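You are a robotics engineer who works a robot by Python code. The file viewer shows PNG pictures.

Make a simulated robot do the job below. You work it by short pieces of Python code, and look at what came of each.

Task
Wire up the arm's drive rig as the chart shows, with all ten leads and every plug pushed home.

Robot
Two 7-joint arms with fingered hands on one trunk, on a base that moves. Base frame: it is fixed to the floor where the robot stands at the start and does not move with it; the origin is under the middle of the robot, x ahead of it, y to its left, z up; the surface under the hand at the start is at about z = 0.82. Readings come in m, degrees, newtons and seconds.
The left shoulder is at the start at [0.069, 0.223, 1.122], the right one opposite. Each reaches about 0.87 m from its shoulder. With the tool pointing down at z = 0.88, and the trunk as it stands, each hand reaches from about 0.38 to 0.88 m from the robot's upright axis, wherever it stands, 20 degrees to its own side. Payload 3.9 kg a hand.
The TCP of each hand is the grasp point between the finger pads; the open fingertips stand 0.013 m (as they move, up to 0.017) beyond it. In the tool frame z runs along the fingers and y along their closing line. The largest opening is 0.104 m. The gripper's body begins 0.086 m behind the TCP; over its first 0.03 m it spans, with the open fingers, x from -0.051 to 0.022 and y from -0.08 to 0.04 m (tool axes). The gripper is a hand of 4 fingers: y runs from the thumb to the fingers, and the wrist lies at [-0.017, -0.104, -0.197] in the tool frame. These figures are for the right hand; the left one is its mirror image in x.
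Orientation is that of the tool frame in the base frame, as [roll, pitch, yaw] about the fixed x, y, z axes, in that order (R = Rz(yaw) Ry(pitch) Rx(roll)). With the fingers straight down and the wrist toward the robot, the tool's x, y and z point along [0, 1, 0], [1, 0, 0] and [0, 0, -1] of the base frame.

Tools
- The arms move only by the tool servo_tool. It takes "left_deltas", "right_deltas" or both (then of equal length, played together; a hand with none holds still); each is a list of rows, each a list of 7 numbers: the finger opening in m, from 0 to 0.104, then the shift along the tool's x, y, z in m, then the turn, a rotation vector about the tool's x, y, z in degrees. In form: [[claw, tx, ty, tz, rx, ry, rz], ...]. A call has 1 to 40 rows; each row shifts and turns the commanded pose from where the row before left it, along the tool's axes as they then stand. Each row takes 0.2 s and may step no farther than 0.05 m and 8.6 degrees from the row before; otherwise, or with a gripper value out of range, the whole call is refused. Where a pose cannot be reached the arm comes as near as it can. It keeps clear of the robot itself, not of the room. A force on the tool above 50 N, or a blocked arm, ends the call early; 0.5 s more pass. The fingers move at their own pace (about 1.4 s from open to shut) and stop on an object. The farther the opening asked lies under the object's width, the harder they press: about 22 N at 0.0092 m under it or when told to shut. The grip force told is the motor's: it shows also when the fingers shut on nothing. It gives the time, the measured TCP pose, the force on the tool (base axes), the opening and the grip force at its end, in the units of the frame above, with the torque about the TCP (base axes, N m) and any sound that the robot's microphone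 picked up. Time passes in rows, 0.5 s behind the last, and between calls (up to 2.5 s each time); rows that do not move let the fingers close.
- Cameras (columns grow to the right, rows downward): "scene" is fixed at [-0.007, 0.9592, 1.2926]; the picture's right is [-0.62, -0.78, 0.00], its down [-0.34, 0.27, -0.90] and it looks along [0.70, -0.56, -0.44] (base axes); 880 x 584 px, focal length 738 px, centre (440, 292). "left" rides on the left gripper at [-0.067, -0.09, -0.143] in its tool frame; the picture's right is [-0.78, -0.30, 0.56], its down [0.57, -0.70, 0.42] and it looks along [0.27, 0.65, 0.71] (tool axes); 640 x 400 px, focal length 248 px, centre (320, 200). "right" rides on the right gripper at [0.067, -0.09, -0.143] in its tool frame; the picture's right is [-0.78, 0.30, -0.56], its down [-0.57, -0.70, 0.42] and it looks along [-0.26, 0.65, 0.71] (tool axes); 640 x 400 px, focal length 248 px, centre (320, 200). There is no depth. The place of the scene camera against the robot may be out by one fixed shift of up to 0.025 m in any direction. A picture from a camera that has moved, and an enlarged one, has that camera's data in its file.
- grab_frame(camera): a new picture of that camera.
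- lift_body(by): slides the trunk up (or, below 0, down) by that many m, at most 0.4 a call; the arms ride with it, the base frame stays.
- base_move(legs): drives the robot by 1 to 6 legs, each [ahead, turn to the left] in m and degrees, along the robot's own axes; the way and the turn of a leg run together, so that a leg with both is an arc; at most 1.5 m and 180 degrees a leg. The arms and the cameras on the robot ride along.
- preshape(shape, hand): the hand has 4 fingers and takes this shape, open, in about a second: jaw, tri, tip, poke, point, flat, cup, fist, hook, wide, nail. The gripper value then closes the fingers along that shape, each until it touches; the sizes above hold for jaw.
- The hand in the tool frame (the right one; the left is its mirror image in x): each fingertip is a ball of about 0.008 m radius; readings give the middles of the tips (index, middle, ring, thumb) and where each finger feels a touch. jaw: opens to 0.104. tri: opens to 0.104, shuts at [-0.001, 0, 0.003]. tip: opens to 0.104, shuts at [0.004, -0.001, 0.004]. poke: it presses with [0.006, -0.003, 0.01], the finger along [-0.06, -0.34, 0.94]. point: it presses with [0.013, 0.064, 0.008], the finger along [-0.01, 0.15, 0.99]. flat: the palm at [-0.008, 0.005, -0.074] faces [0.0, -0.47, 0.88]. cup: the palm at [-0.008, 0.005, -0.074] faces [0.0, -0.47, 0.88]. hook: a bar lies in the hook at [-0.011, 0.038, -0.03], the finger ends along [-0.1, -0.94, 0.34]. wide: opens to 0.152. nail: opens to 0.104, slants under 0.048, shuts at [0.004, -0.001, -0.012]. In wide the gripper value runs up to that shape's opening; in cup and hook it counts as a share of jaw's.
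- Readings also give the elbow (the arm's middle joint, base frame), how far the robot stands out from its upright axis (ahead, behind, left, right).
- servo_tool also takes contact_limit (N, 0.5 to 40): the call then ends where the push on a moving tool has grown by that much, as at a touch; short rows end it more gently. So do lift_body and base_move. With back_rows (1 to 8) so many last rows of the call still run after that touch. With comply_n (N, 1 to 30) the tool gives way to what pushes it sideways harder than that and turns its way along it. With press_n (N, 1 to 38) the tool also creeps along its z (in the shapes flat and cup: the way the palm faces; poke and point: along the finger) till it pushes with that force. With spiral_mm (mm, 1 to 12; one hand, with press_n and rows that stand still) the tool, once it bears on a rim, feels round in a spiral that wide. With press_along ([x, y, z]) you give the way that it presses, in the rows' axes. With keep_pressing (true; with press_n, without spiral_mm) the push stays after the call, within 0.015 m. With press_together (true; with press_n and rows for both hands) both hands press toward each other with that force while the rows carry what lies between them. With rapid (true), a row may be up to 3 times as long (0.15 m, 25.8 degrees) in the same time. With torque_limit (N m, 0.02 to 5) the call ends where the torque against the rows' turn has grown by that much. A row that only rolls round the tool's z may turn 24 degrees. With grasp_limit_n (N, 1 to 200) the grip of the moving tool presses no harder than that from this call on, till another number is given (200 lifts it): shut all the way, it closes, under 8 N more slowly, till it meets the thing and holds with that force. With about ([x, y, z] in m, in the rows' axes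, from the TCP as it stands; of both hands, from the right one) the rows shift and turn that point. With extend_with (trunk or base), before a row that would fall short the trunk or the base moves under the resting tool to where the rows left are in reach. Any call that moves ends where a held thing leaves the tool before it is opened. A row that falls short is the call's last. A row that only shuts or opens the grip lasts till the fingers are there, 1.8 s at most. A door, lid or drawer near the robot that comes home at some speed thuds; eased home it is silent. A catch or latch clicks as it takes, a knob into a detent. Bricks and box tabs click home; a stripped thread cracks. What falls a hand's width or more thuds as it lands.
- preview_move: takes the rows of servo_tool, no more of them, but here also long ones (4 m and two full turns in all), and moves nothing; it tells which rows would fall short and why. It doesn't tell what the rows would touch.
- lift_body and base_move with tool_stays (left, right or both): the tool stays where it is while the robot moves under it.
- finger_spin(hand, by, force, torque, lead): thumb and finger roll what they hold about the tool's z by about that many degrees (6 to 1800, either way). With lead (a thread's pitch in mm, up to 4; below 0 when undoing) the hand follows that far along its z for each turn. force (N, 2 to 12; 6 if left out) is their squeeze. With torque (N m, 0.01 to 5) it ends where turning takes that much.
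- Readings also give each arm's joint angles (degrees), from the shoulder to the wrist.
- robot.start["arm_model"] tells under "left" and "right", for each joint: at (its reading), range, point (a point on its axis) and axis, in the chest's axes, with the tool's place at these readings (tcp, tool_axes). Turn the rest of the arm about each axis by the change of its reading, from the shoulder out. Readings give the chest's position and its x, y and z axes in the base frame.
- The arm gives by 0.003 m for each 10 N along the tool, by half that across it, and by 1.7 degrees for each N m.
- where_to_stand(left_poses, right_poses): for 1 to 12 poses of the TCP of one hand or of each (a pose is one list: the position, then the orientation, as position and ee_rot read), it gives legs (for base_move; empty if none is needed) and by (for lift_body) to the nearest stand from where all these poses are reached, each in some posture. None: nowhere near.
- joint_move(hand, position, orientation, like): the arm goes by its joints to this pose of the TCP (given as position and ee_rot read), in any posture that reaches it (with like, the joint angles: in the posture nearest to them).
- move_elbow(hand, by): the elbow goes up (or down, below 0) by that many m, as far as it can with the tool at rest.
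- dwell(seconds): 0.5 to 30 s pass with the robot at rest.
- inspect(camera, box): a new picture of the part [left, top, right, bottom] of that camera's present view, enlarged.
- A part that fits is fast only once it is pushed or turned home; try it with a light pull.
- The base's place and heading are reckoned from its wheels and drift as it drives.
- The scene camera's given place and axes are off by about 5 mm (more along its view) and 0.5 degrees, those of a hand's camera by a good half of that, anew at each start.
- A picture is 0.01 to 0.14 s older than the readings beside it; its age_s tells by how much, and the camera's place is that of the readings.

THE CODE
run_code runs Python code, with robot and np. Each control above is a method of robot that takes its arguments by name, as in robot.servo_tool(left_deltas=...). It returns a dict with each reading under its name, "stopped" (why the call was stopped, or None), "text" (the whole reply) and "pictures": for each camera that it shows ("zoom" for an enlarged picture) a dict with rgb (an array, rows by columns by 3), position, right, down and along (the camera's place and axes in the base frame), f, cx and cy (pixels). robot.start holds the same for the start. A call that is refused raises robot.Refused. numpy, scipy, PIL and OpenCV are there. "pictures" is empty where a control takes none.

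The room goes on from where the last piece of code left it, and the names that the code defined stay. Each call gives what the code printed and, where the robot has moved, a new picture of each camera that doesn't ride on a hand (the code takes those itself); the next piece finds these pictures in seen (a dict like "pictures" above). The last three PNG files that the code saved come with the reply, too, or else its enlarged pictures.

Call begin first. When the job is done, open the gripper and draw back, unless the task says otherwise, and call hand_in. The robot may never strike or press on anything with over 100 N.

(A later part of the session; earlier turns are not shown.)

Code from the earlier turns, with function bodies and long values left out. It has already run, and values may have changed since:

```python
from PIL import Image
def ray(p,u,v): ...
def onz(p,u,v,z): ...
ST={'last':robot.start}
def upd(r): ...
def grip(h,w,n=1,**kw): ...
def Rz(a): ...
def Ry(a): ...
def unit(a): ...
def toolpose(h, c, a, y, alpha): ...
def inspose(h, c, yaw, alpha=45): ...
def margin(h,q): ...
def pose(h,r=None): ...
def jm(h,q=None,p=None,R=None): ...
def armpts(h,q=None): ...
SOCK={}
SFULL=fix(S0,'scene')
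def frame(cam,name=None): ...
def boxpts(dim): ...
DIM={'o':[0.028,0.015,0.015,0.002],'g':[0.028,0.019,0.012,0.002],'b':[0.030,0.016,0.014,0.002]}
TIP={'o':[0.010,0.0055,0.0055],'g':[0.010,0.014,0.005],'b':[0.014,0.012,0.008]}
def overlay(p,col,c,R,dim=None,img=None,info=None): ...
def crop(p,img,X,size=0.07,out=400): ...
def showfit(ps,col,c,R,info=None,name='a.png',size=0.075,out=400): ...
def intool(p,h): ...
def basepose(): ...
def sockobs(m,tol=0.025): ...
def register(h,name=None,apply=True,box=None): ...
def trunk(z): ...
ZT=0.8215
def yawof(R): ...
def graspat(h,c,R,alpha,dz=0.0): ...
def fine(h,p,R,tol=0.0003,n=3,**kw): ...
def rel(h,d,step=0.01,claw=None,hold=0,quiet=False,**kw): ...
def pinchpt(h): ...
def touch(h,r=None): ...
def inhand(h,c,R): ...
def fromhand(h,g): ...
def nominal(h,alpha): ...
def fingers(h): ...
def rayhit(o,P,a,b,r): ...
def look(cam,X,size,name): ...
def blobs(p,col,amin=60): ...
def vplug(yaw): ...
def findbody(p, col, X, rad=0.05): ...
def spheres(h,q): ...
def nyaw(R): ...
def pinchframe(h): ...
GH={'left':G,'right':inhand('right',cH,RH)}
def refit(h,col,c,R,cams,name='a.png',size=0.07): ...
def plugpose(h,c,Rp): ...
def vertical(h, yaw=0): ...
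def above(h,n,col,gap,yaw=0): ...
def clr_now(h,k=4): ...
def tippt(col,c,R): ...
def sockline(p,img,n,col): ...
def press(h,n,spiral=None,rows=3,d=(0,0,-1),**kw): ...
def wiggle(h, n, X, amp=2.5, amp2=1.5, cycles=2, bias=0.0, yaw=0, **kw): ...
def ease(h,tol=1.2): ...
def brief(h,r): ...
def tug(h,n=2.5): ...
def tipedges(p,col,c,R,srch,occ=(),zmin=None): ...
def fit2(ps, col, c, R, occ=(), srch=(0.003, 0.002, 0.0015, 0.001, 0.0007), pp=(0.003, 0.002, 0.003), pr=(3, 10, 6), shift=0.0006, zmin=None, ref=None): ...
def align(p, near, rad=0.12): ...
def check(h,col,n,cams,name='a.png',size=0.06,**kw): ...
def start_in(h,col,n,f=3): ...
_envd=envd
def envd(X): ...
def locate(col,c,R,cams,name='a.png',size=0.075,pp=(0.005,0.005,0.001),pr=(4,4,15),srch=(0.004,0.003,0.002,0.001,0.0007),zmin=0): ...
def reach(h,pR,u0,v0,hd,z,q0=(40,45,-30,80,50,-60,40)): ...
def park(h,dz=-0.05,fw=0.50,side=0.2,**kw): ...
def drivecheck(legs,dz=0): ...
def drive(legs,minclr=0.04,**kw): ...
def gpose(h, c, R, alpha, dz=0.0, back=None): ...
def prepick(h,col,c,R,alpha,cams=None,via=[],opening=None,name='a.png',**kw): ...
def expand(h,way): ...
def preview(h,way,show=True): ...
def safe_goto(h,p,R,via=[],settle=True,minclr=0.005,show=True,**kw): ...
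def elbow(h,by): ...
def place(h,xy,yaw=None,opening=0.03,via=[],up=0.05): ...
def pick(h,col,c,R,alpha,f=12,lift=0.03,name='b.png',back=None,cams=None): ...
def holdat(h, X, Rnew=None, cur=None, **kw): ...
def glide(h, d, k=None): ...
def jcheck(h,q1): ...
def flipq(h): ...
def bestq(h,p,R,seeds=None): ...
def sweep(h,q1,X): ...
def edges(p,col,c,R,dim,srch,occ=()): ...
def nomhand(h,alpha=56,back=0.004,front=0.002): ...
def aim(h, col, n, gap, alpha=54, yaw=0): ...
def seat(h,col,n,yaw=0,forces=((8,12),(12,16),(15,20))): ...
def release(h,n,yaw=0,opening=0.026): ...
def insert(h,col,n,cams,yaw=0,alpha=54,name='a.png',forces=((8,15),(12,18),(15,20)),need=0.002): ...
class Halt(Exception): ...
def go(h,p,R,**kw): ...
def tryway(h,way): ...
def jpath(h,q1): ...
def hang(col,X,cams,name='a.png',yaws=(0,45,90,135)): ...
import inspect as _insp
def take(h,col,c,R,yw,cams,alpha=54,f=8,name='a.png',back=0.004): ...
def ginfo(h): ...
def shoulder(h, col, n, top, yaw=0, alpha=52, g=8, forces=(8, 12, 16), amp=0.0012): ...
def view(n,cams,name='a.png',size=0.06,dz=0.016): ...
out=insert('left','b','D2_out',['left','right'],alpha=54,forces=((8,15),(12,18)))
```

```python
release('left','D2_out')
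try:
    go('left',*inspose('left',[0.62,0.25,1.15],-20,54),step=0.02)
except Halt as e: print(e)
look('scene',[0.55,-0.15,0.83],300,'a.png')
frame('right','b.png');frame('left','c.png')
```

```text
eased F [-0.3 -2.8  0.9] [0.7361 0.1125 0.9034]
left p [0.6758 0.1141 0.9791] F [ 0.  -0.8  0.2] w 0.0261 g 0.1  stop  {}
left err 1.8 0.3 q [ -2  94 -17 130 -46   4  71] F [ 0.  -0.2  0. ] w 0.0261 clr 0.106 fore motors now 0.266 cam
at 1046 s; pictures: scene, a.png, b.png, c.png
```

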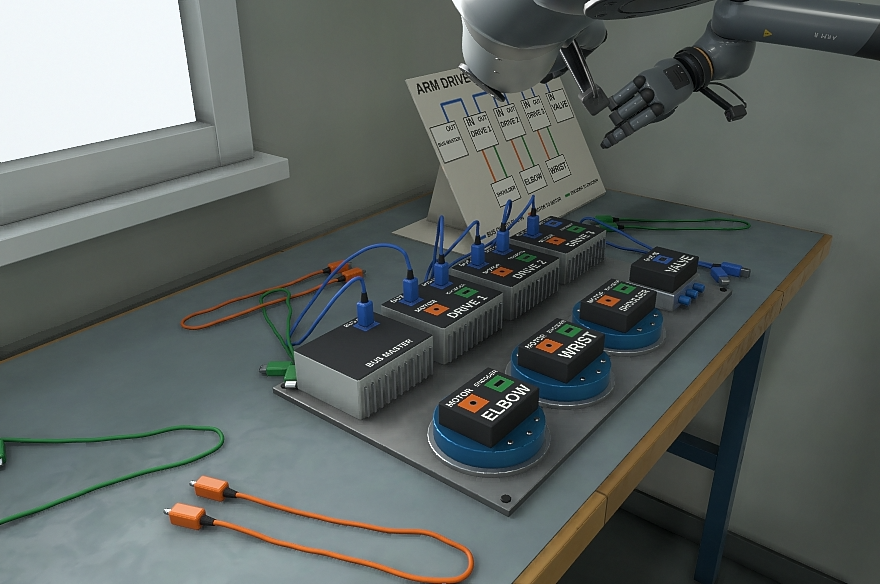

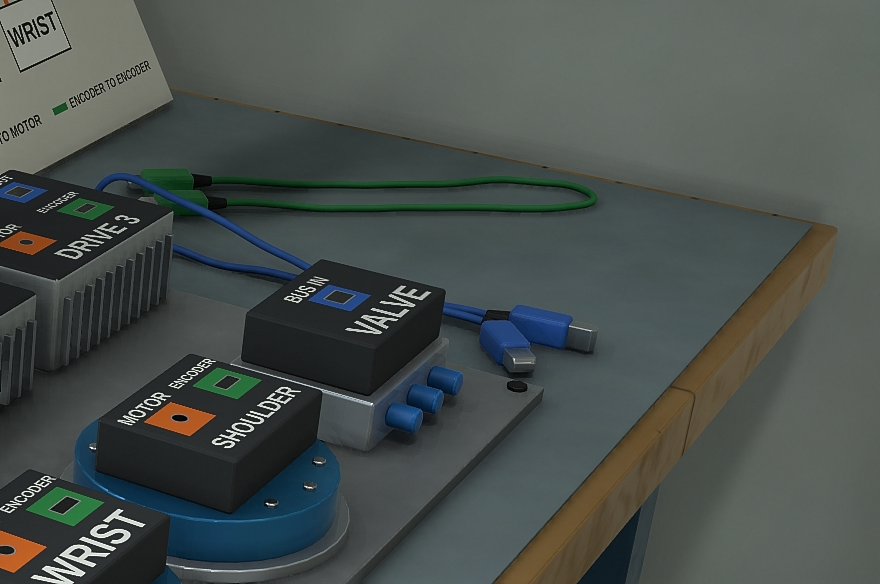

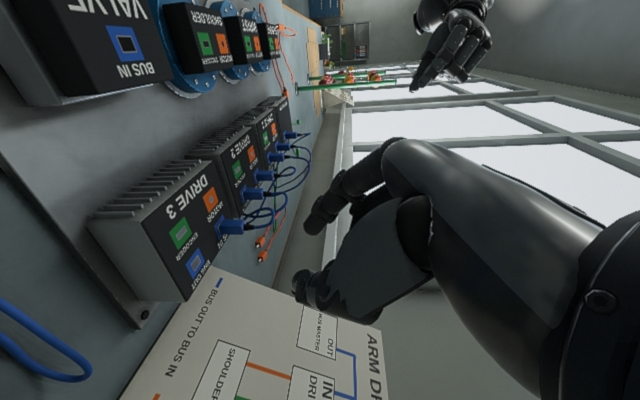

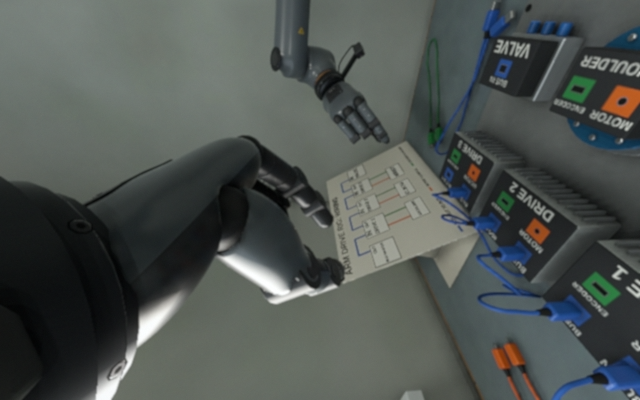

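```python
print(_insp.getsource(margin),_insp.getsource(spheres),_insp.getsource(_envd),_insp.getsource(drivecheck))
def ipose(h,n,yaw=0,alpha=54): return inspose(h,SOCK[n]+[0,0,0.022],yaw,alpha)
for u0,v0,hd,z in ((0.089,0.21,0,1.3),(0.0,0.21,0,1.3),(0.0,0.21,8,1.25),(0.03,0.3,0,1.3)):
    print('base',u0,v0,hd,z)
    for h,n in (('right','D2_mot'),('right','D1_enc'),('right','D3_enc'),('left','E_mot'),('left','W_enc'),('left','S_enc'),('right','S_enc'),('right','V_in')):
        q,e=reach(h,ipose(h,n),u0,v0,hd,z,q0=(50,50,-80,90,-40,-30,70) if h=='left' else (25,25,-40,90,50,-20,-70));print('  ',h,n,q,e,round(margin(h,np.array(q)),1))
    print('  pick o1',reach('left',gpose('left',np.array([0.685,0.678,ZT+0.007]),Rz(22),56),u0,v0,hd+15,z-0.1),'o3',reach('left',gpose('left',np.array([0.5,0.7,ZT+0.007]),Rz(-80),56),u0,v0,hd+15,z-0.1))
```

```text
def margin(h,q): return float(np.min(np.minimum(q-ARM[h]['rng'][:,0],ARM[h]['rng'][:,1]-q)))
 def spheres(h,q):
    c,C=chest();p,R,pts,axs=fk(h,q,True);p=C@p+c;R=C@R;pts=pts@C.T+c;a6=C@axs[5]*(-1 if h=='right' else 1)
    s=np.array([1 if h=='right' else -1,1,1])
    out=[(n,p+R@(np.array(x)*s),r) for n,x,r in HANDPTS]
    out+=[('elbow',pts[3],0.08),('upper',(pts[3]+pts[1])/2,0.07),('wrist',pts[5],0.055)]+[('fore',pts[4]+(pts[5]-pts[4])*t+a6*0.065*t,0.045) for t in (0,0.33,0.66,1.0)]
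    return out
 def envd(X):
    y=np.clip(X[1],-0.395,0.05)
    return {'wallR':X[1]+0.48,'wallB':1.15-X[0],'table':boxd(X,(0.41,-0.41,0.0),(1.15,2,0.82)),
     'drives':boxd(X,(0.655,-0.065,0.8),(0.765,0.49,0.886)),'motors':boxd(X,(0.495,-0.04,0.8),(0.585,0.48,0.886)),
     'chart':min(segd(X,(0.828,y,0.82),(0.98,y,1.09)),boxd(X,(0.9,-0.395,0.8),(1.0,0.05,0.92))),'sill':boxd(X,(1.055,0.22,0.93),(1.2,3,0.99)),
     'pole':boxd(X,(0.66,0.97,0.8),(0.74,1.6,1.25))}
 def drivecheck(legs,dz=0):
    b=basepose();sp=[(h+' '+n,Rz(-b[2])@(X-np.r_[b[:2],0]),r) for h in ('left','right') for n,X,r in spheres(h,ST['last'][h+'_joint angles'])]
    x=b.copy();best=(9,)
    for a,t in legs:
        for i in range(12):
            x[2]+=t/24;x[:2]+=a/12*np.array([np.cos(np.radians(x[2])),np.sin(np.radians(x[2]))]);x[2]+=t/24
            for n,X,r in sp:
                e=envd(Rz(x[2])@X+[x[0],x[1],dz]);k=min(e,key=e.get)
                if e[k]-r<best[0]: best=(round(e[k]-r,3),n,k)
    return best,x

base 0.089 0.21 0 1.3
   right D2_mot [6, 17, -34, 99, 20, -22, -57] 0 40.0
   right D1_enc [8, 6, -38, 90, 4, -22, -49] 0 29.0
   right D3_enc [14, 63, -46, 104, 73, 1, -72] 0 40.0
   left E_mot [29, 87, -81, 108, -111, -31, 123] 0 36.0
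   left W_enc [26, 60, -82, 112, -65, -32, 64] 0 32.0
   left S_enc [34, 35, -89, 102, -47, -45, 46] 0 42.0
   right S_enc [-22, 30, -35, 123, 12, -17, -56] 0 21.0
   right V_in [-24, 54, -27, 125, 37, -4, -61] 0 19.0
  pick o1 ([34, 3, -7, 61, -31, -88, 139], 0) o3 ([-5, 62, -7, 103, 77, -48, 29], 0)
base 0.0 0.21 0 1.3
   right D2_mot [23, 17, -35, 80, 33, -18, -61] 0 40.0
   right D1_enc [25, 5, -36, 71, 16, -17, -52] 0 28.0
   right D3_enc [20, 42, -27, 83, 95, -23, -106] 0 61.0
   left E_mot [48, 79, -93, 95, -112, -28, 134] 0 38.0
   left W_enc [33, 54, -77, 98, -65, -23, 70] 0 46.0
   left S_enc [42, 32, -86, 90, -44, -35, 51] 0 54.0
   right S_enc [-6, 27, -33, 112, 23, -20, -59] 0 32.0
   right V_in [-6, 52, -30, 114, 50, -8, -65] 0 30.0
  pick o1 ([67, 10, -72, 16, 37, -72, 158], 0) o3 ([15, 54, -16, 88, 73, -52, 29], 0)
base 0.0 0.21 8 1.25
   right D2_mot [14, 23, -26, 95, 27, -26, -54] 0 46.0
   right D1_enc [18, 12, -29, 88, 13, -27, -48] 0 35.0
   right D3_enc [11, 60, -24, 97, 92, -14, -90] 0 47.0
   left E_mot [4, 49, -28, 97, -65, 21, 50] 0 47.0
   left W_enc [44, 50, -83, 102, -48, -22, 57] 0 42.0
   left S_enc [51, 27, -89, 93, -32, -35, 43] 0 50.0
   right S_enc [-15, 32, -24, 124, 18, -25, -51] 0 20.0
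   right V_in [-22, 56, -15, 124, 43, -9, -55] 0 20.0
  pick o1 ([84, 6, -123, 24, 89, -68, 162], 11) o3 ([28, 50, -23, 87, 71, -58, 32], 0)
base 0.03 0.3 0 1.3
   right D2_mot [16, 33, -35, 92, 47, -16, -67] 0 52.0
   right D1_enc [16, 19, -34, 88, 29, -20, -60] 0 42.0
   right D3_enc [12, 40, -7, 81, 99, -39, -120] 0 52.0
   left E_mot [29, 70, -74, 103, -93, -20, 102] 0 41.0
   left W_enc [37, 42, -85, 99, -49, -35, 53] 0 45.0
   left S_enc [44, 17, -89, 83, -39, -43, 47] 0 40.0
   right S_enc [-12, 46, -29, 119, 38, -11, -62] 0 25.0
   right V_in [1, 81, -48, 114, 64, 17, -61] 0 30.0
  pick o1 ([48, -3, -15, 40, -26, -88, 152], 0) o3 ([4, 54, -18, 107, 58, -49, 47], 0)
at 1046 s; pictures: none, as the robot has not moved
```

```python
try:
    go('right',*inspose('right',[0.62,0.0,1.15],10,54),step=0.02)
    r=drive([[-0.2,0],[0,49],[0.2,0]])
except Halt as e: print(e)
print(basepose())
m=register('right','a.png')
frame('left','b.png')
```

```text
right err 1.5 0.4 q [ 31  71 -33 129  87 -27 -66] F [ 0.1 -0.1  0.3] w 0.0268 clr 0.069 elbow wallR now 0.101 elbow
base [ 0.0565  0.3788 35.4544] None clr (np.float64(0.106), 'right elbow', 'wallR') []
[ 0.0565  0.3788 35.4544]
too few []
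at 1054 s; pictures: scene, a.png, b.png
```

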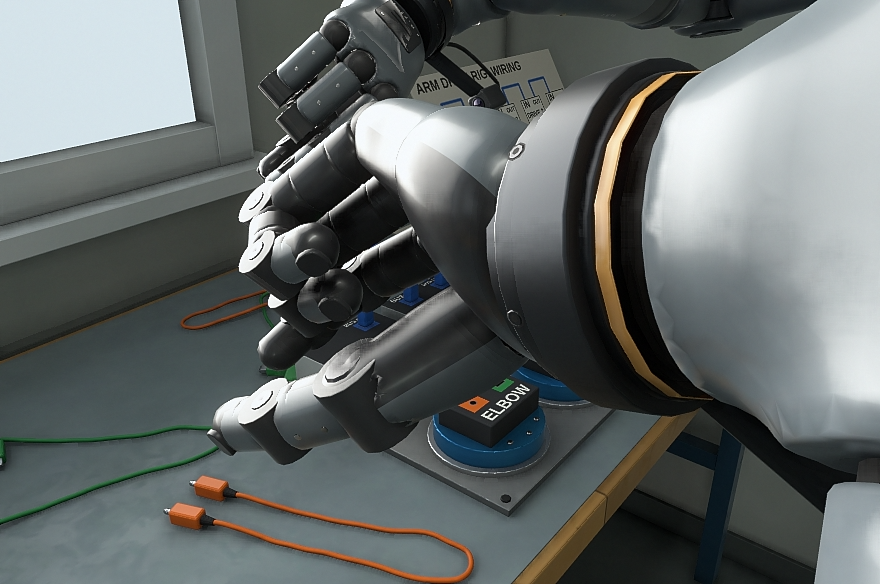

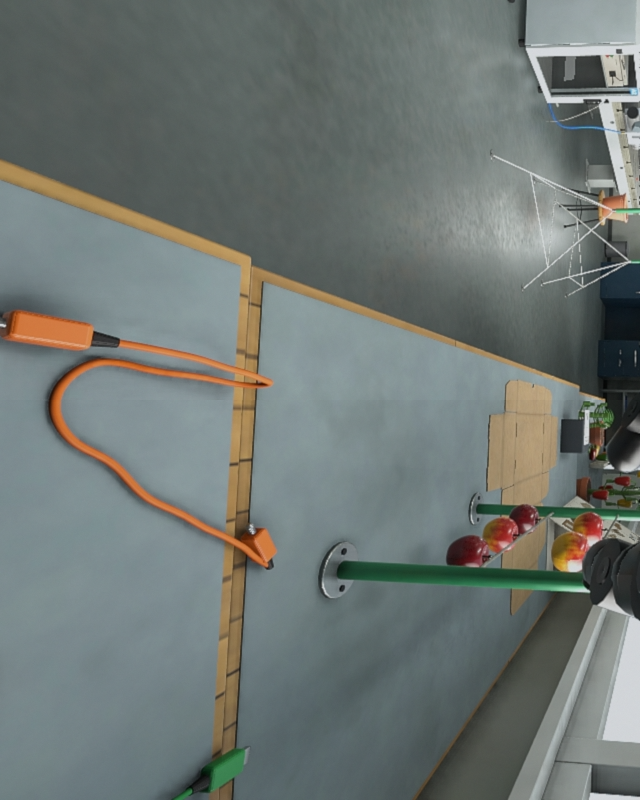

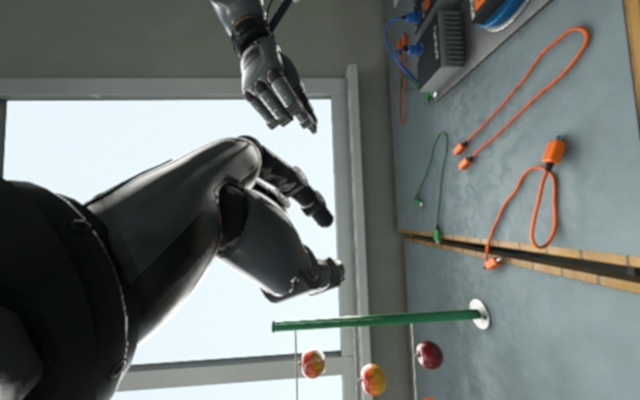

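```python
pl=frame('left')
print(onz(pl,554,152,ZT+0.007),onz(pl,459,149,ZT+0.007),onz(pl,464,163,ZT+0.007),onz(pl,493,262,ZT+0.007))
try:
    go('right',*inspose('right',[0.62,0.28,1.10],5,45),step=0.025)
    register('right')
    trunk(1.25)
    c0=np.array([0.50,0.70,ZT+0.007])
    p,Rt=gpose('left',c0,Rz(-80),56,0.12)
    go('left',p,Rt,step=0.025,claw=0.024)
except Halt as e: print(e)
frame('left','b.png');clr_now('left');clr_now('right')
```

```text
[0.4972 0.711  0.8285] [0.6965 0.6534 0.8285] [0.6831 0.6867 0.8285] [0.6216 0.8799 0.8285]
NOT REACHED: right hand would fall short: row 12, 13 (row 12: joint 1, 4 at its end (1 is at the shoulder); short by 0.026 m and 4.0 degrees; another posture of the arm reaches the last pose; with extend_with the robot looks for a place from which the rows are in reach)
move not done
[(np.float64(0.353), 'thumb', 'table'), (np.float64(0.357), 'rmcp', 'pole'), (np.float64(0.363), 'palm', 'pole'), (np.float64(0.379), 'mcp', 'table')]
[(np.float64(0.265), 'cam', 'motors'), (np.float64(0.267), 'cam', 'motors'), (np.float64(0.269), 'elbow', 'motors'), (np.float64(0.295), 'thumb', 'motors')]
at 1054 s; pictures: scene, b.png
```

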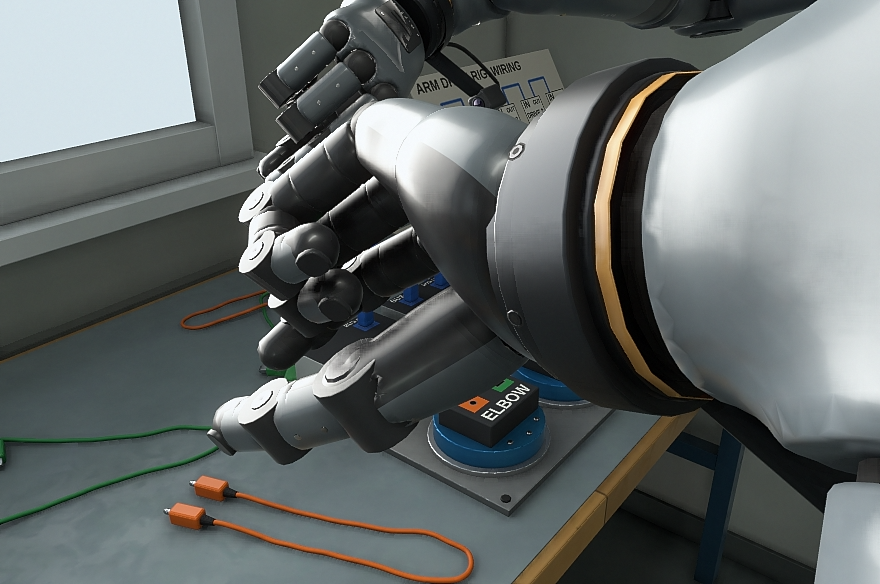

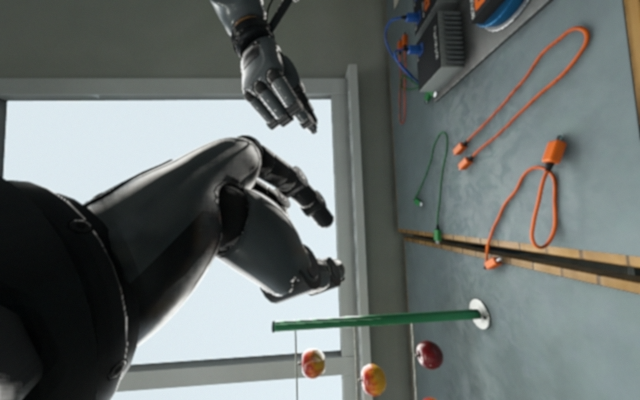

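```python
try:
    drive([[0,-35]])
    go('right',*inspose('right',[0.64,0.16,1.08],0,45),step=0.025)
    register('right')
    c0=np.array([0.498,0.703,ZT+0.007])
    p,Rt=gpose('left',c0,Rz(-80),56,0.12)
    go('left',p,Rt,step=0.025,claw=0.024)
except Halt as e: print(e)
frame('left','b.png');clr_now('left');clr_now('right')
b=basepose()
for h,n in (('right','D2_mot'),('left','E_mot'),('left','E_enc')):
    q,e=reach(h,ipose(h,n),*b,1.3,q0=(50,50,-80,90,-40,-30,70) if h=='left' else (25,25,-40,90,50,-20,-70));print('  ',h,n,q,e,round(margin(h,np.array(q)),1))
```

```text
base [ 0.0525  0.3785 -0.4456] None clr (np.float64(0.265), 'right thumb', 'plugs') []
right err 2.3 0.1 q [ 12  77 -26 126  61 -23 -37] F [-0.1  0.3  0.2] w 0.0268 clr 0.212 mcp other mcp now 0.214 thumb
register right 6 shift mm [-1.   7.8  0.3] yaw 0.41 max res 0.29
left err 1.5 0.1 q [  -4   -9   49  116 -146   89  172] F [-0.1  0.1  0.1] w 0.0232 clr 0.16 rmcp table now 0.16 rmcp
[(np.float64(0.16), 'rmcp', 'table'), (np.float64(0.165), 'thumb', 'table'), (np.float64(0.166), 'palm', 'table'), (np.float64(0.192), 'mcp', 'table')]
[(np.float64(0.214), 'thumb', 'motors'), (np.float64(0.227), 'cam', 'motors'), (np.float64(0.229), 'cam', 'motors'), (np.float64(0.237), 'palm', 'motors')]
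   right D2_mot [16, 50, -41, 97, 67, -8, -73] 0 47.0
   left E_mot [27, 62, -78, 108, -69, -28, 71] 0 36.0
   left E_enc [30, 55, -82, 107, -60, -32, 61] 0 37.0
at 1066 s; pictures: scene, b.png
```

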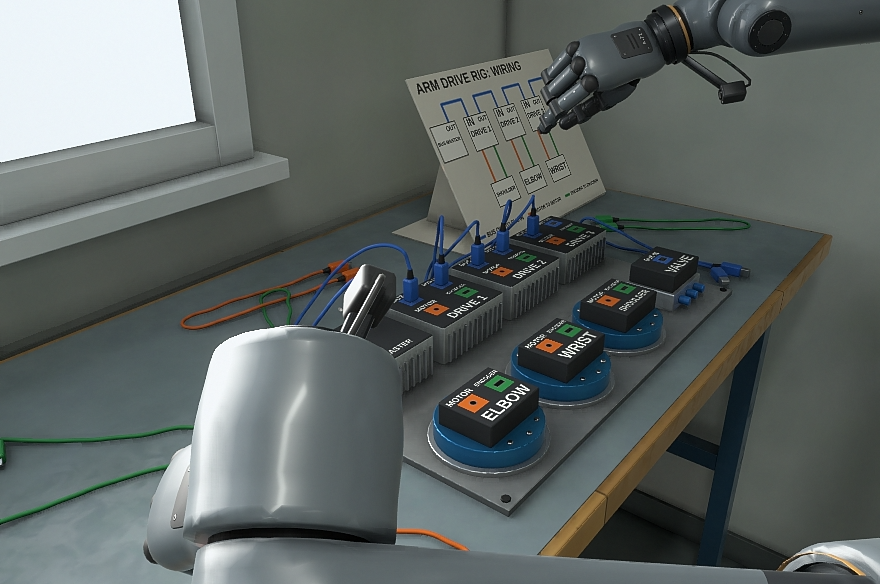

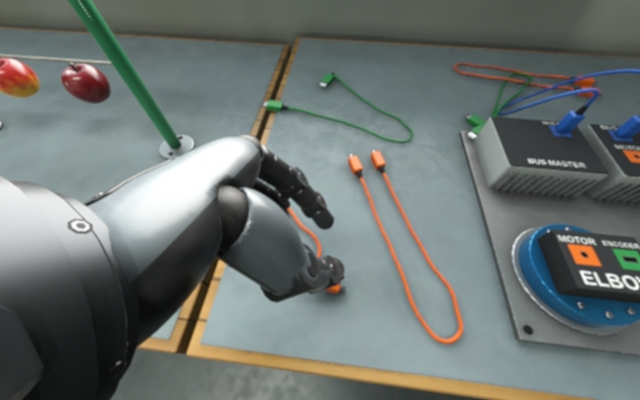

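```python
print(armpts('left')[3])
p,Rt=gpose('left',c0,Rz(-80),56,0.28)
for q in bestq('left',p,Rt): print(q.round(),margin('left',q),jcheck('left',q),armpts('left',q)[3])
print(tryway('left',[(p,Rt)]))
```

```text
[0.1318 0.5704 1.0149]
[-28.  56.  28. 141.  65. -69.  62.] 3.0 ((0.112, 'tcp', 'table'), np.float64(0.472)) [0.0454 0.8403 1.171 ]
left hand would fall short: row 5, 6 (row 5: joint 6, 7 at its end (1 is at the shoulder); short by 0.004 m and 0.0 degrees; another posture of the arm reaches the last pose; with extend_with the robo (np.float64(0.166), 'elbow', 'table') [  21.  -13.   63.  133. -161.  114.  171.]
False
at 1066 s; pictures: scene
```

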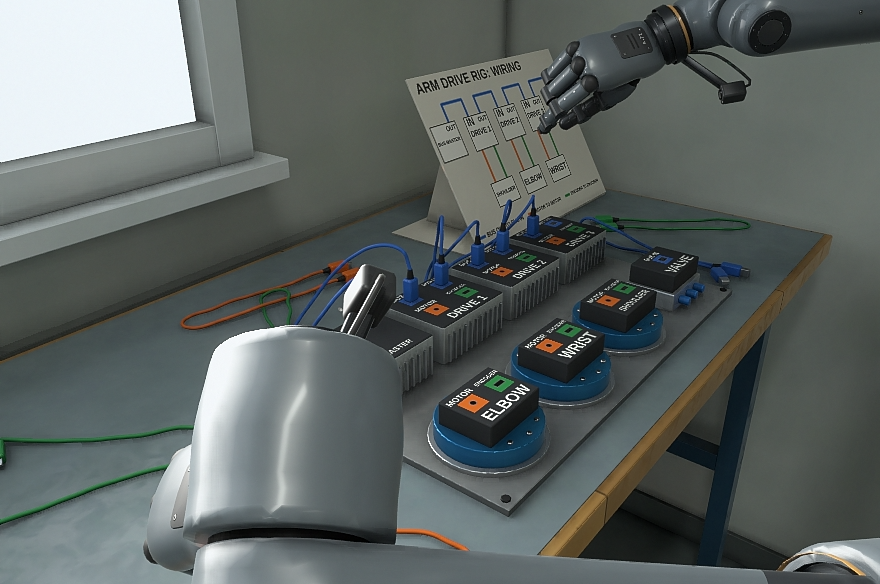

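```python
trunk(1.43)
p,Rt=pose('left');p=np.array([0.52,0.62,1.14])
qs=bestq('left',p,Rt,seeds=[(4,54,-18,107,58,-49,47),(20,60,-40,100,60,-40,60)])
for q in qs: print(q.round(),margin('left',q),jcheck('left',q),armpts('left',q)[3]);print(jpath('left',q))
try:
    jm('left',qs[0],p,Rt)
except robot.Refused as e: print('refused',e)
clr_now('left')
```

```text
chest [0.0587 0.3731 1.4295] None
[-20.  58.  -5. 139.  36. -58.  79.] 5.234285968698373 ((0.206, 'rmcp', 'pole'), np.float64(0.407)) [0.079  0.8376 1.2772]
[[0.4973 0.7104 1.0769]
 [0.5689 0.694  1.272 ]
 [0.5556 0.6717 1.4331]
 [0.5684 0.6918 1.4751]
 [0.6123 0.6818 1.3532]
 [0.5201 0.62   1.1399]]
left p [0.5215 0.6207 1.1406] F [ 0.4 -0.3 -0.2] w 0.0232 g 0.1  stop  {}
[-19.9, 56.8, -5.3, 138.7, 35.8, -58.3, 77.8]
[(np.float64(0.284), 'palm', 'pole'), (np.float64(0.286), 'rmcp', 'pole'), (np.float64(0.301), 'mcp', 'pole'), (np.float64(0.317), 'flange', 'pole')]
at 1073 s; pictures: scene
```

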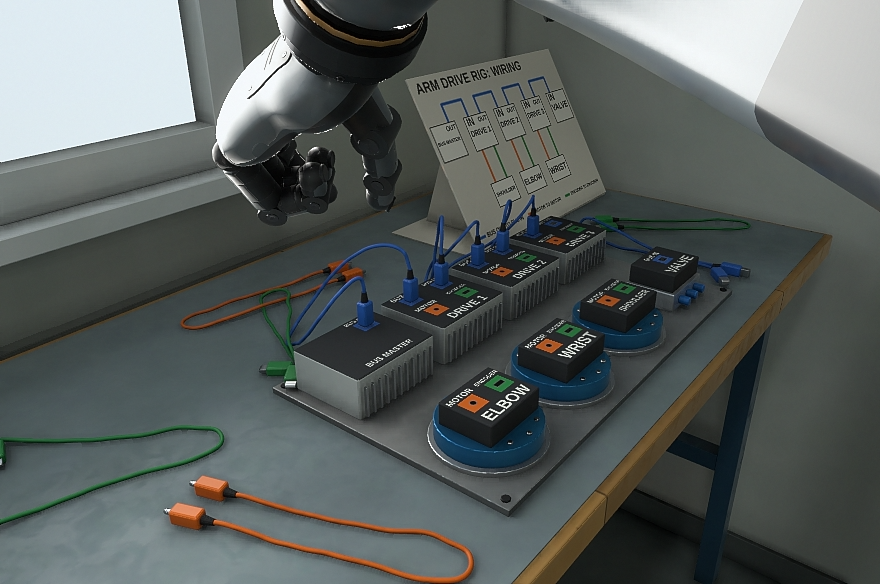

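```python
c0=np.array([0.498,0.703,ZT+0.0073])
out=prepick('left','o',c0,Rz(-80),56,via=[gpose('left',c0,Rz(-80),56,0.15)],step=0.02)
frame('left','b.png');clr_now('left')
```

```text
left err 1.3 0.3 q [-19  50 -20  95  47 -20  48] F [0.2 0.5 0. ] w 0.023 clr 0.09 rmcp table now 0.09 rmcp
plug [0.5002 0.7044 0.8288] yaw -102.5 pitch/roll [-0.7 -1.1] 43 / 79 sd [0.2 0.2 0.4 1.9 1.7 0.9]
[(np.float64(0.09), 'rmcp', 'table'), (np.float64(0.095), 'thumb', 'table'), (np.float64(0.096), 'palm', 'table'), (np.float64(0.123), 'mcp', 'table')]
at 1077 s; pictures: scene, a.png, b.png
```

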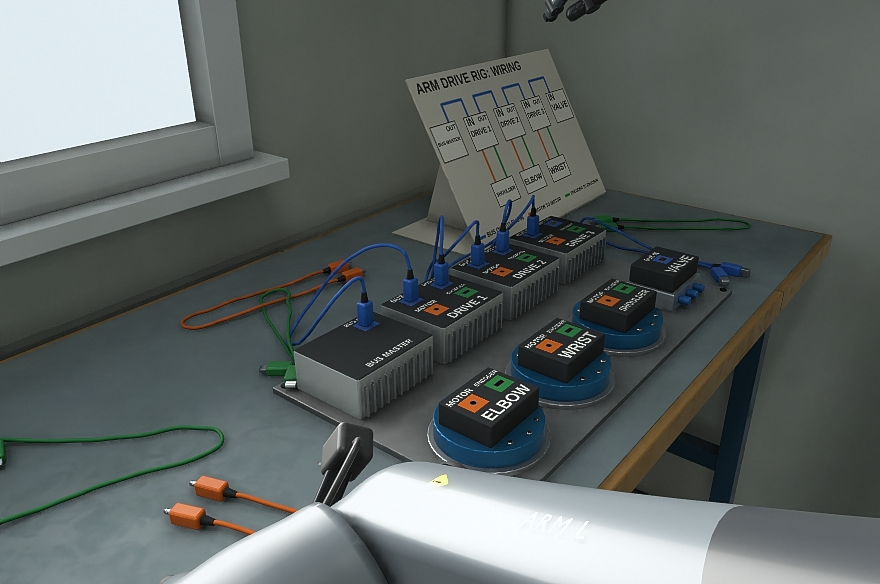

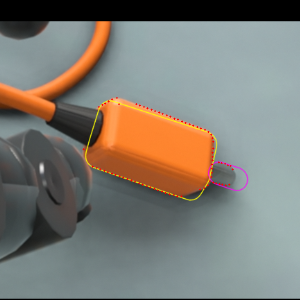

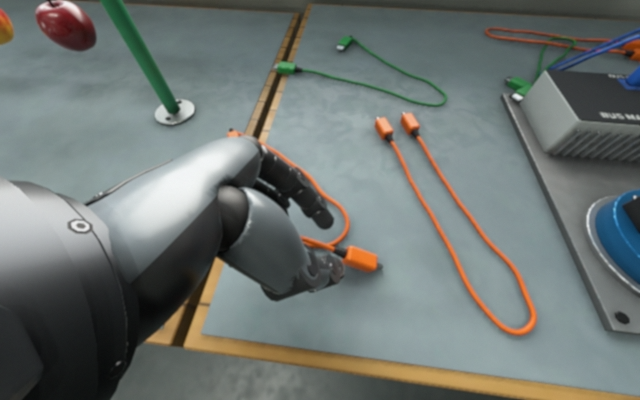

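```python
c,R=out
out=prepick('left','o',c,Rz(yawof(R)-3),56,step=0.02)
c,R,info=locate('o',*out,['left'],'a.png',size=0.05,pp=(0.003,0.003,0.0004),pr=(2,2,8))
look('left',c,110,'b.png');print(DIM,TIP)
```

```text
left err 0.9 0.1 q [  1  62 -33  82 106 -30 -10] F [0.1 0.2 0.3] w 0.023 clr 0.09 rmcp table now 0.09 rmcp
plug [0.5004 0.7028 0.8289] yaw -101.3 pitch/roll [-0.3 -2.3] 44 / 83 sd [0.1 0.2 0.4 2.  1.6 0.7]
plug [0.5005 0.7027 0.829 ] yaw -101.2 pitch/roll [-0.8 -4.4] 49 / 85 sd [0.1 0.2 0.4 2.  1.6 0.8]
{'o': [0.03, 0.0146, 0.0146, 0.003], 'g': [0.03, 0.0176, 0.0128, 0.0034], 'b': [0.03, 0.016, 0.014, 0.003]} {'o': [0.0095, 0.0055, 0.0055], 'g': [0.009, 0.012, 0.0046], 'b': [0.0132, 0.0117, 0.008]}
at 1079 s; pictures: scene, a.png, b.png
```

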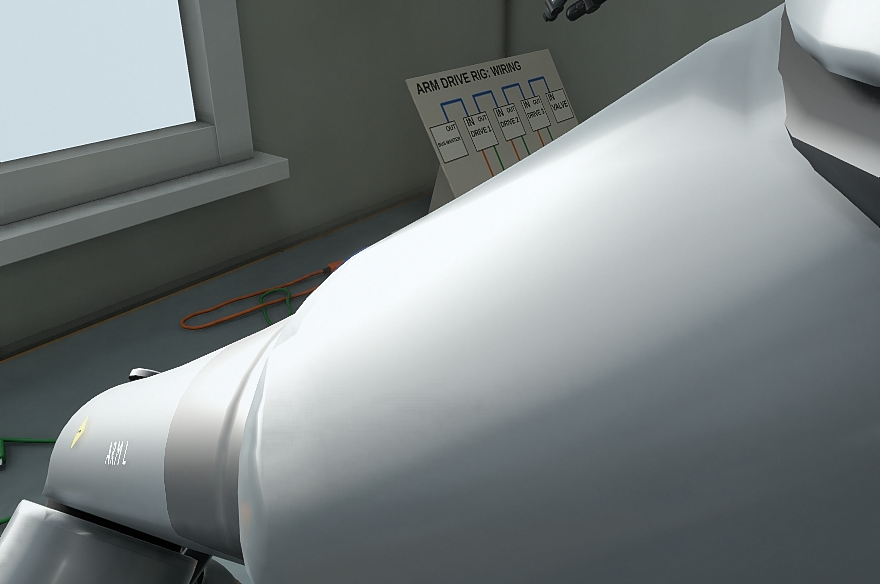

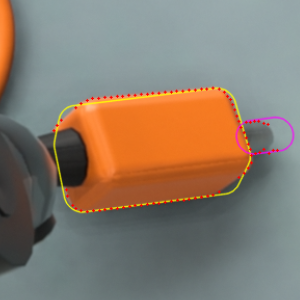

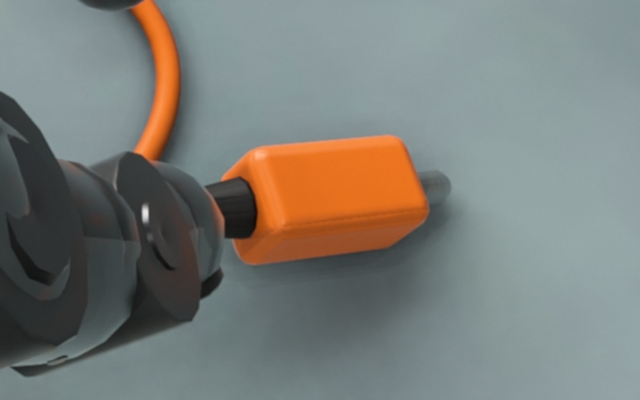

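```python
for pit in (15,25):
    c1,R1,info=locate('o',c+[0,0,0.004],Rz(-101)@Ry(pit),['left'],None,size=0.05,pp=(0.003,0.003,0.003),pr=(10,15,8))
Image.fromarray(info['img']).save('a.png')
print(c1,(tippt('o',c1,R1)[2]-ZT))
look('right',c1,110,'b.png')
```

```text
plug [0.4991 0.704  0.8345] yaw -94.9 pitch/roll [-23.  -3.] 83 / 83 sd [0.4 0.5 1.6 1.6 1.6 0.7]
plug [0.4991 0.7041 0.8349] yaw -94.8 pitch/roll [-23.4  -2.7] 84 / 84 sd [0.4 0.4 1.6 1.7 1.6 0.7]
[0.4991 0.7041 0.8349] 0.0036404293565434065
at 1079 s; pictures: a.png, b.png
```

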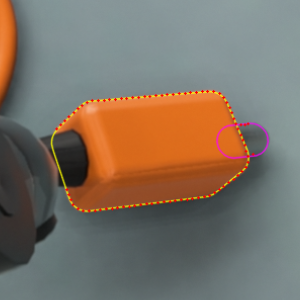

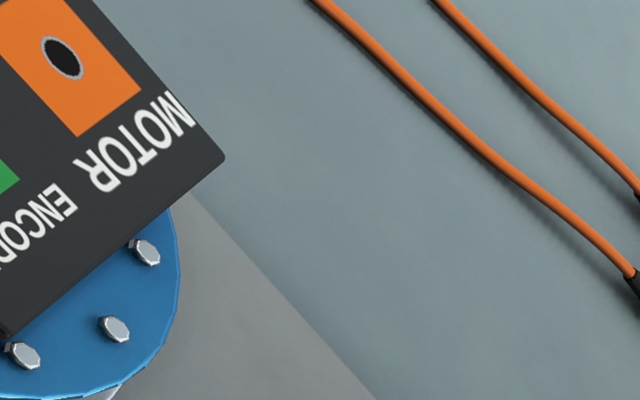

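```python
def axpose(h,c,R,alpha=55,back=0.004):
    s=1 if h=='right' else -1;d=R[:,0]
    return toolpose(h,c-d*back,d,-s*unit(np.cross([0,0,1],d)),alpha)
c,R=c1,R1
p,Rt=axpose('left',c,R)
try:
    go('left',p+[0,0,0.02],Rt,step=0.01,claw=0.026)
    c,R,info=locate('o',c,R,['left'],None,size=0.05,pp=(0.002,0.002,0.001),pr=(5,5,5))
    p,Rt=axpose('left',c,R)
    go('left',p,Rt,step=0.004,minclr=-0.02);print(fine('left',p,Rt,tol=0.0007,n=2))
    c,R,info=locate('o',c,R,['left'],'a.png',size=0.06,pp=(0.002,0.002,0.001),pr=(5,5,5))
    r=grip('left',0,3,grasp_limit_n=8);GH['left']=inhand('left',c,R)
    rel('left',[0,0,0.03],step=0.006,hold=1)
    check('left','o',None,['left'],'b.png',zmin=0);ginfo('left')
except Halt as e: print(e)
```

```text
left err 0.9 0.5 q [-14  44 -27  94  15 -30  52] F [-0.6 -0.1  0.1] w 0.0251 clr 0.076 thumb table now 0.076 thumb
plug [0.4989 0.704  0.8345] yaw -95.1 pitch/roll [-21.1  -5.2] 67 / 78 sd [0.4 0.2 0.9 2.2 2.1 1.5]
left err 0.5 0.8 q [-12  43 -28  89  16 -25  50] F [ 0.1 -0.1 -0. ] w 0.0251 clr 0.055 thumb table now 0.055 thumb
(array([-1. ,  0.3,  0. ]), 0.4)
plug [0.4993 0.7046 0.8342] yaw -96.0 pitch/roll [-20.8  -7.9] 90 / 96 sd [0.3 0.2 0.7 1.7 2.  1.1]
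left p [0.4988 0.7125 0.8382] F [ 0.1  0.  -0.1] w 0.0102 g 8.3 i--t stop  {}
left p [0.5015 0.7127 0.8667] F [ 0.4  0.2 -0.9] w 0.0103 g 8.0 i--t stop  {}
tip [0.5005 0.7053 0.8614] axis [-0.098 -0.963 -0.251] nyaw -64.5 28 / 36 sd [0.6 0.3 1.3 2.7 2.7 1.6] shift [] align []
left alpha 61.4 side tilt -0.8 normal vs closing 8.8 pinch in plug [-3.6 -0.1  2.4]
at 1087 s; pictures: scene, a.png, b.png
```

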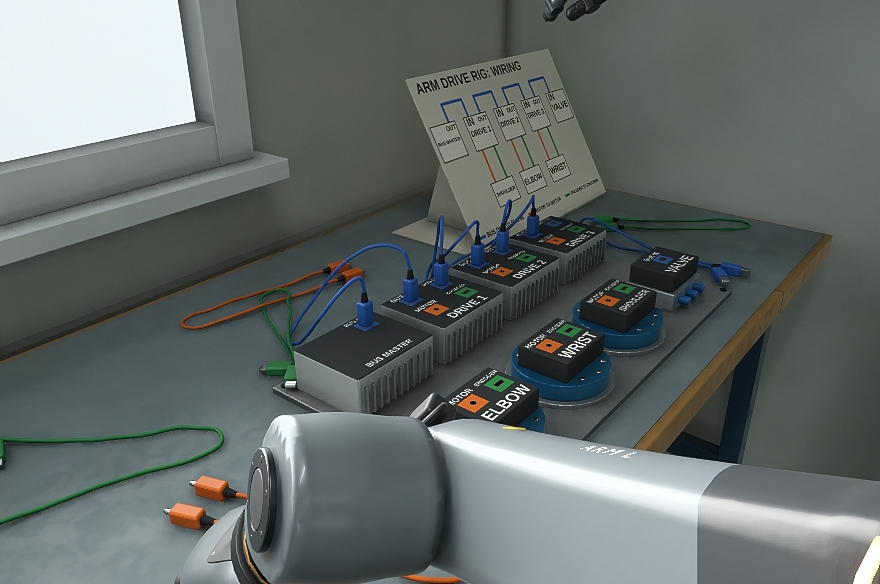

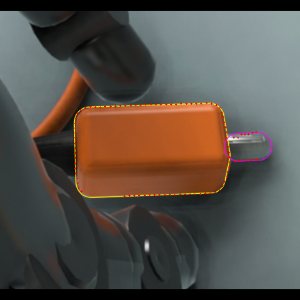

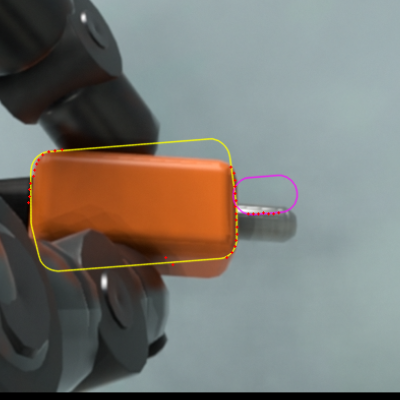

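```python
p0,R0=pose('left')
w1=(p0+[0.03,-0.03,0.15],R0);w2=inspose('left',[0.58,0.68,1.15],-5,54);w3=inspose('left',[0.60,0.78,1.33],5,54);w4=inspose('left',[0.61,0.76,1.50],0,54)
for way in ([w1],[w1,w2],[w1,w2,w3],[w1,w2,w3,w4]): tryway('left',way)
```

```text
every row is in reach (np.float64(0.121), 'thumb', 'table') [-14.  58. -19. 120.  27. -48.  57.]
every row is in reach (np.float64(0.121), 'thumb', 'table') [-20.  82. -16. 114.   3.  20.   2.]
every row is in reach (np.float64(0.121), 'thumb', 'table') [-61.  93.  43. 109.  -3.  26.  33.]
every row is in reach (np.float64(0.121), 'thumb', 'table') [-64. 100.  70.  95. -21.  45.  66.]
at 1087 s; pictures: scene
```

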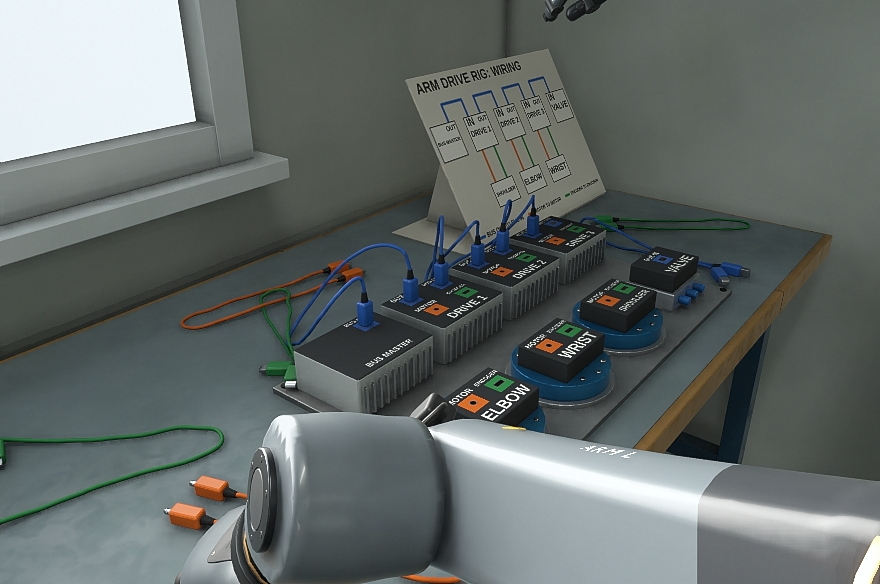

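```python
try:
    go('left',*w2,via=[w1],step=0.015)
    go('left',*inspose('left',[0.62,0.77,1.27],-5,54),step=0.012)
    frame('left','a.png')
    go('left',*inspose('left',[0.63,0.72,1.38],-10,54),step=0.008)
except Halt as e: print(e)
frame('left','b.png');frame('right','c.png');print(touch('left'),ST['last']['left_grip_width'])
```

```text
left err 1.3 0.4 q [-21  83 -15 115   4  19   1] F [ 0.1  0.  -0.5] w 0.0103 clr 0.121 thumb table now 0.238 wrist
left err 3.6 0.4 q [-32  99   7 102   8  35  17] F [ 0.   0.2 -0.7] w 0.0103 clr 0.174 thumb pole now 0.177 thumb
left err 2.4 0.3 q [-37 102  26 100  -4  41  39] F [ 0.1  0.2 -0.4] w 0.0108 clr 0.192 thumb pole now 0.232 fore
[[-0.0058, 0.0064, 0.0044], None, None, [-0.0008, -0.0089, 0.002]] 0.0108
at 1103 s; pictures: scene, a.png, b.png, c.png
```

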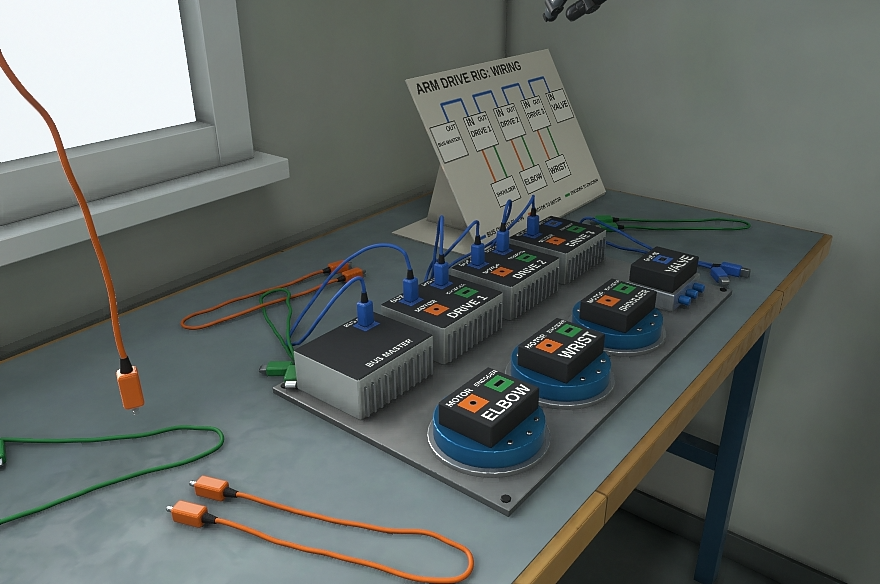

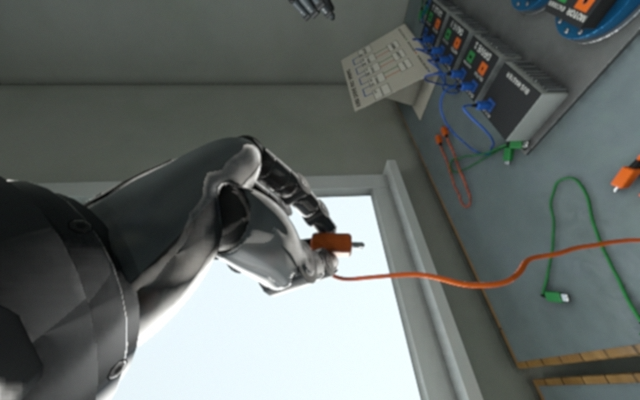

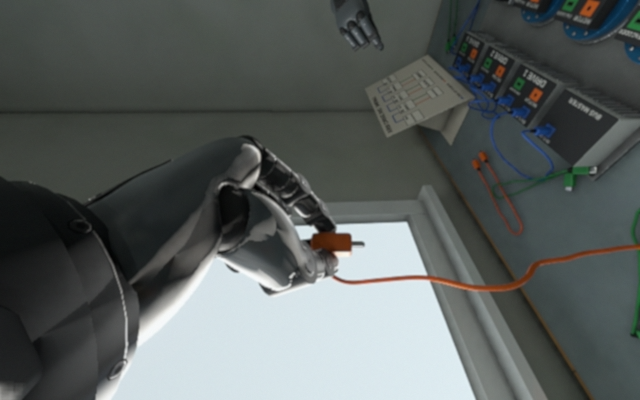

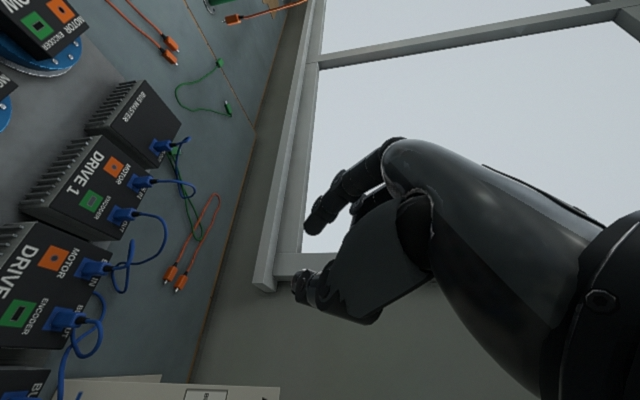

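```python
glide('left',[0.0,-0.14,0.11]);glide('left',[0.0,-0.26,0.0])
print(pose('left')[0],ST['last']['left_joint angles'])
X=np.array([0.64,0.33,1.06])
try: go('right',*inspose('right',X+[-0.07,-0.04,0.02],15,54),step=0.02,claw=0.04)
except Halt as e: print(e)
upd(robot.dwell(seconds=6.0))
frame('right','b.png')
```

```text
[0.6264 0.3235 1.4965] [-57.9, 146.7, 80.0, 117.5, 57.4, -19.1, 14.4]
right err 0.5 0.4 q [  6  56 -46 123  38 -11 -52] F [0.3 0.1 0.1] w 0.0406 clr 0.206 thumb motors now 0.208 thumb
at 1124 s; pictures: scene, b.png
```

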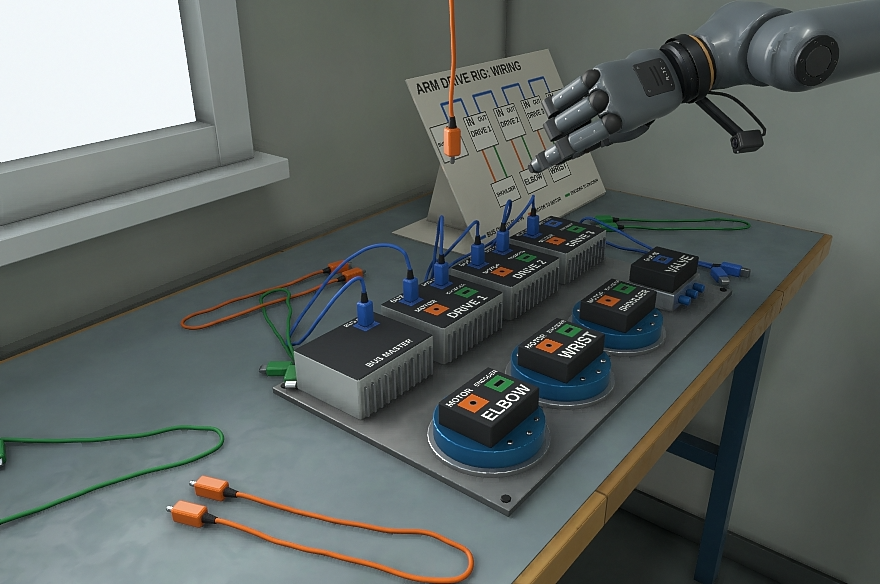

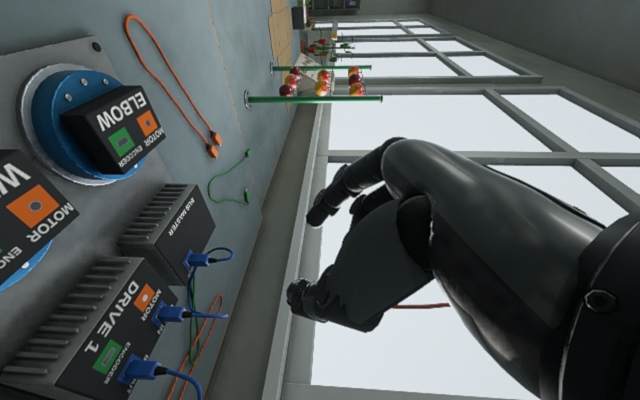

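```python
def guess(u,v,hold):
    o,d=ray(SFULL,u,v);t=((hold[:2]-o[:2])@d[:2])/(d[:2]@d[:2]);return o+d*t
X=guess(452,141,np.array([0.655,0.34,0]));print(X)
try: go('right',*inspose('right',X+[-0.05,-0.015,0.03],15,54),step=0.02,claw=0.04)
except Halt as e: print(e)
res=hang('o',X,['right','scene'],yaws=(0,30,60))
frame('right','b.png')
```

```text
[0.6538 0.3391 1.0972]
right err 1.9 0.3 q [ 12  48 -42 123  38 -22 -50] F [-0.1 -0.6 -0.7] w 0.0406 clr 0.228 cam motors now 0.249 cam
tri [0.6765 0.3059 1.0842] [0.0003 0.0003]
[(160, 168, 185, 145), (70, 170, 187, 147), (70, 169, 187, 145)]
hang [0.6777 0.3065 1.0851] [-0. -0. -1.] nyaw 70
at 1126 s; pictures: scene, a.png, b.png
```

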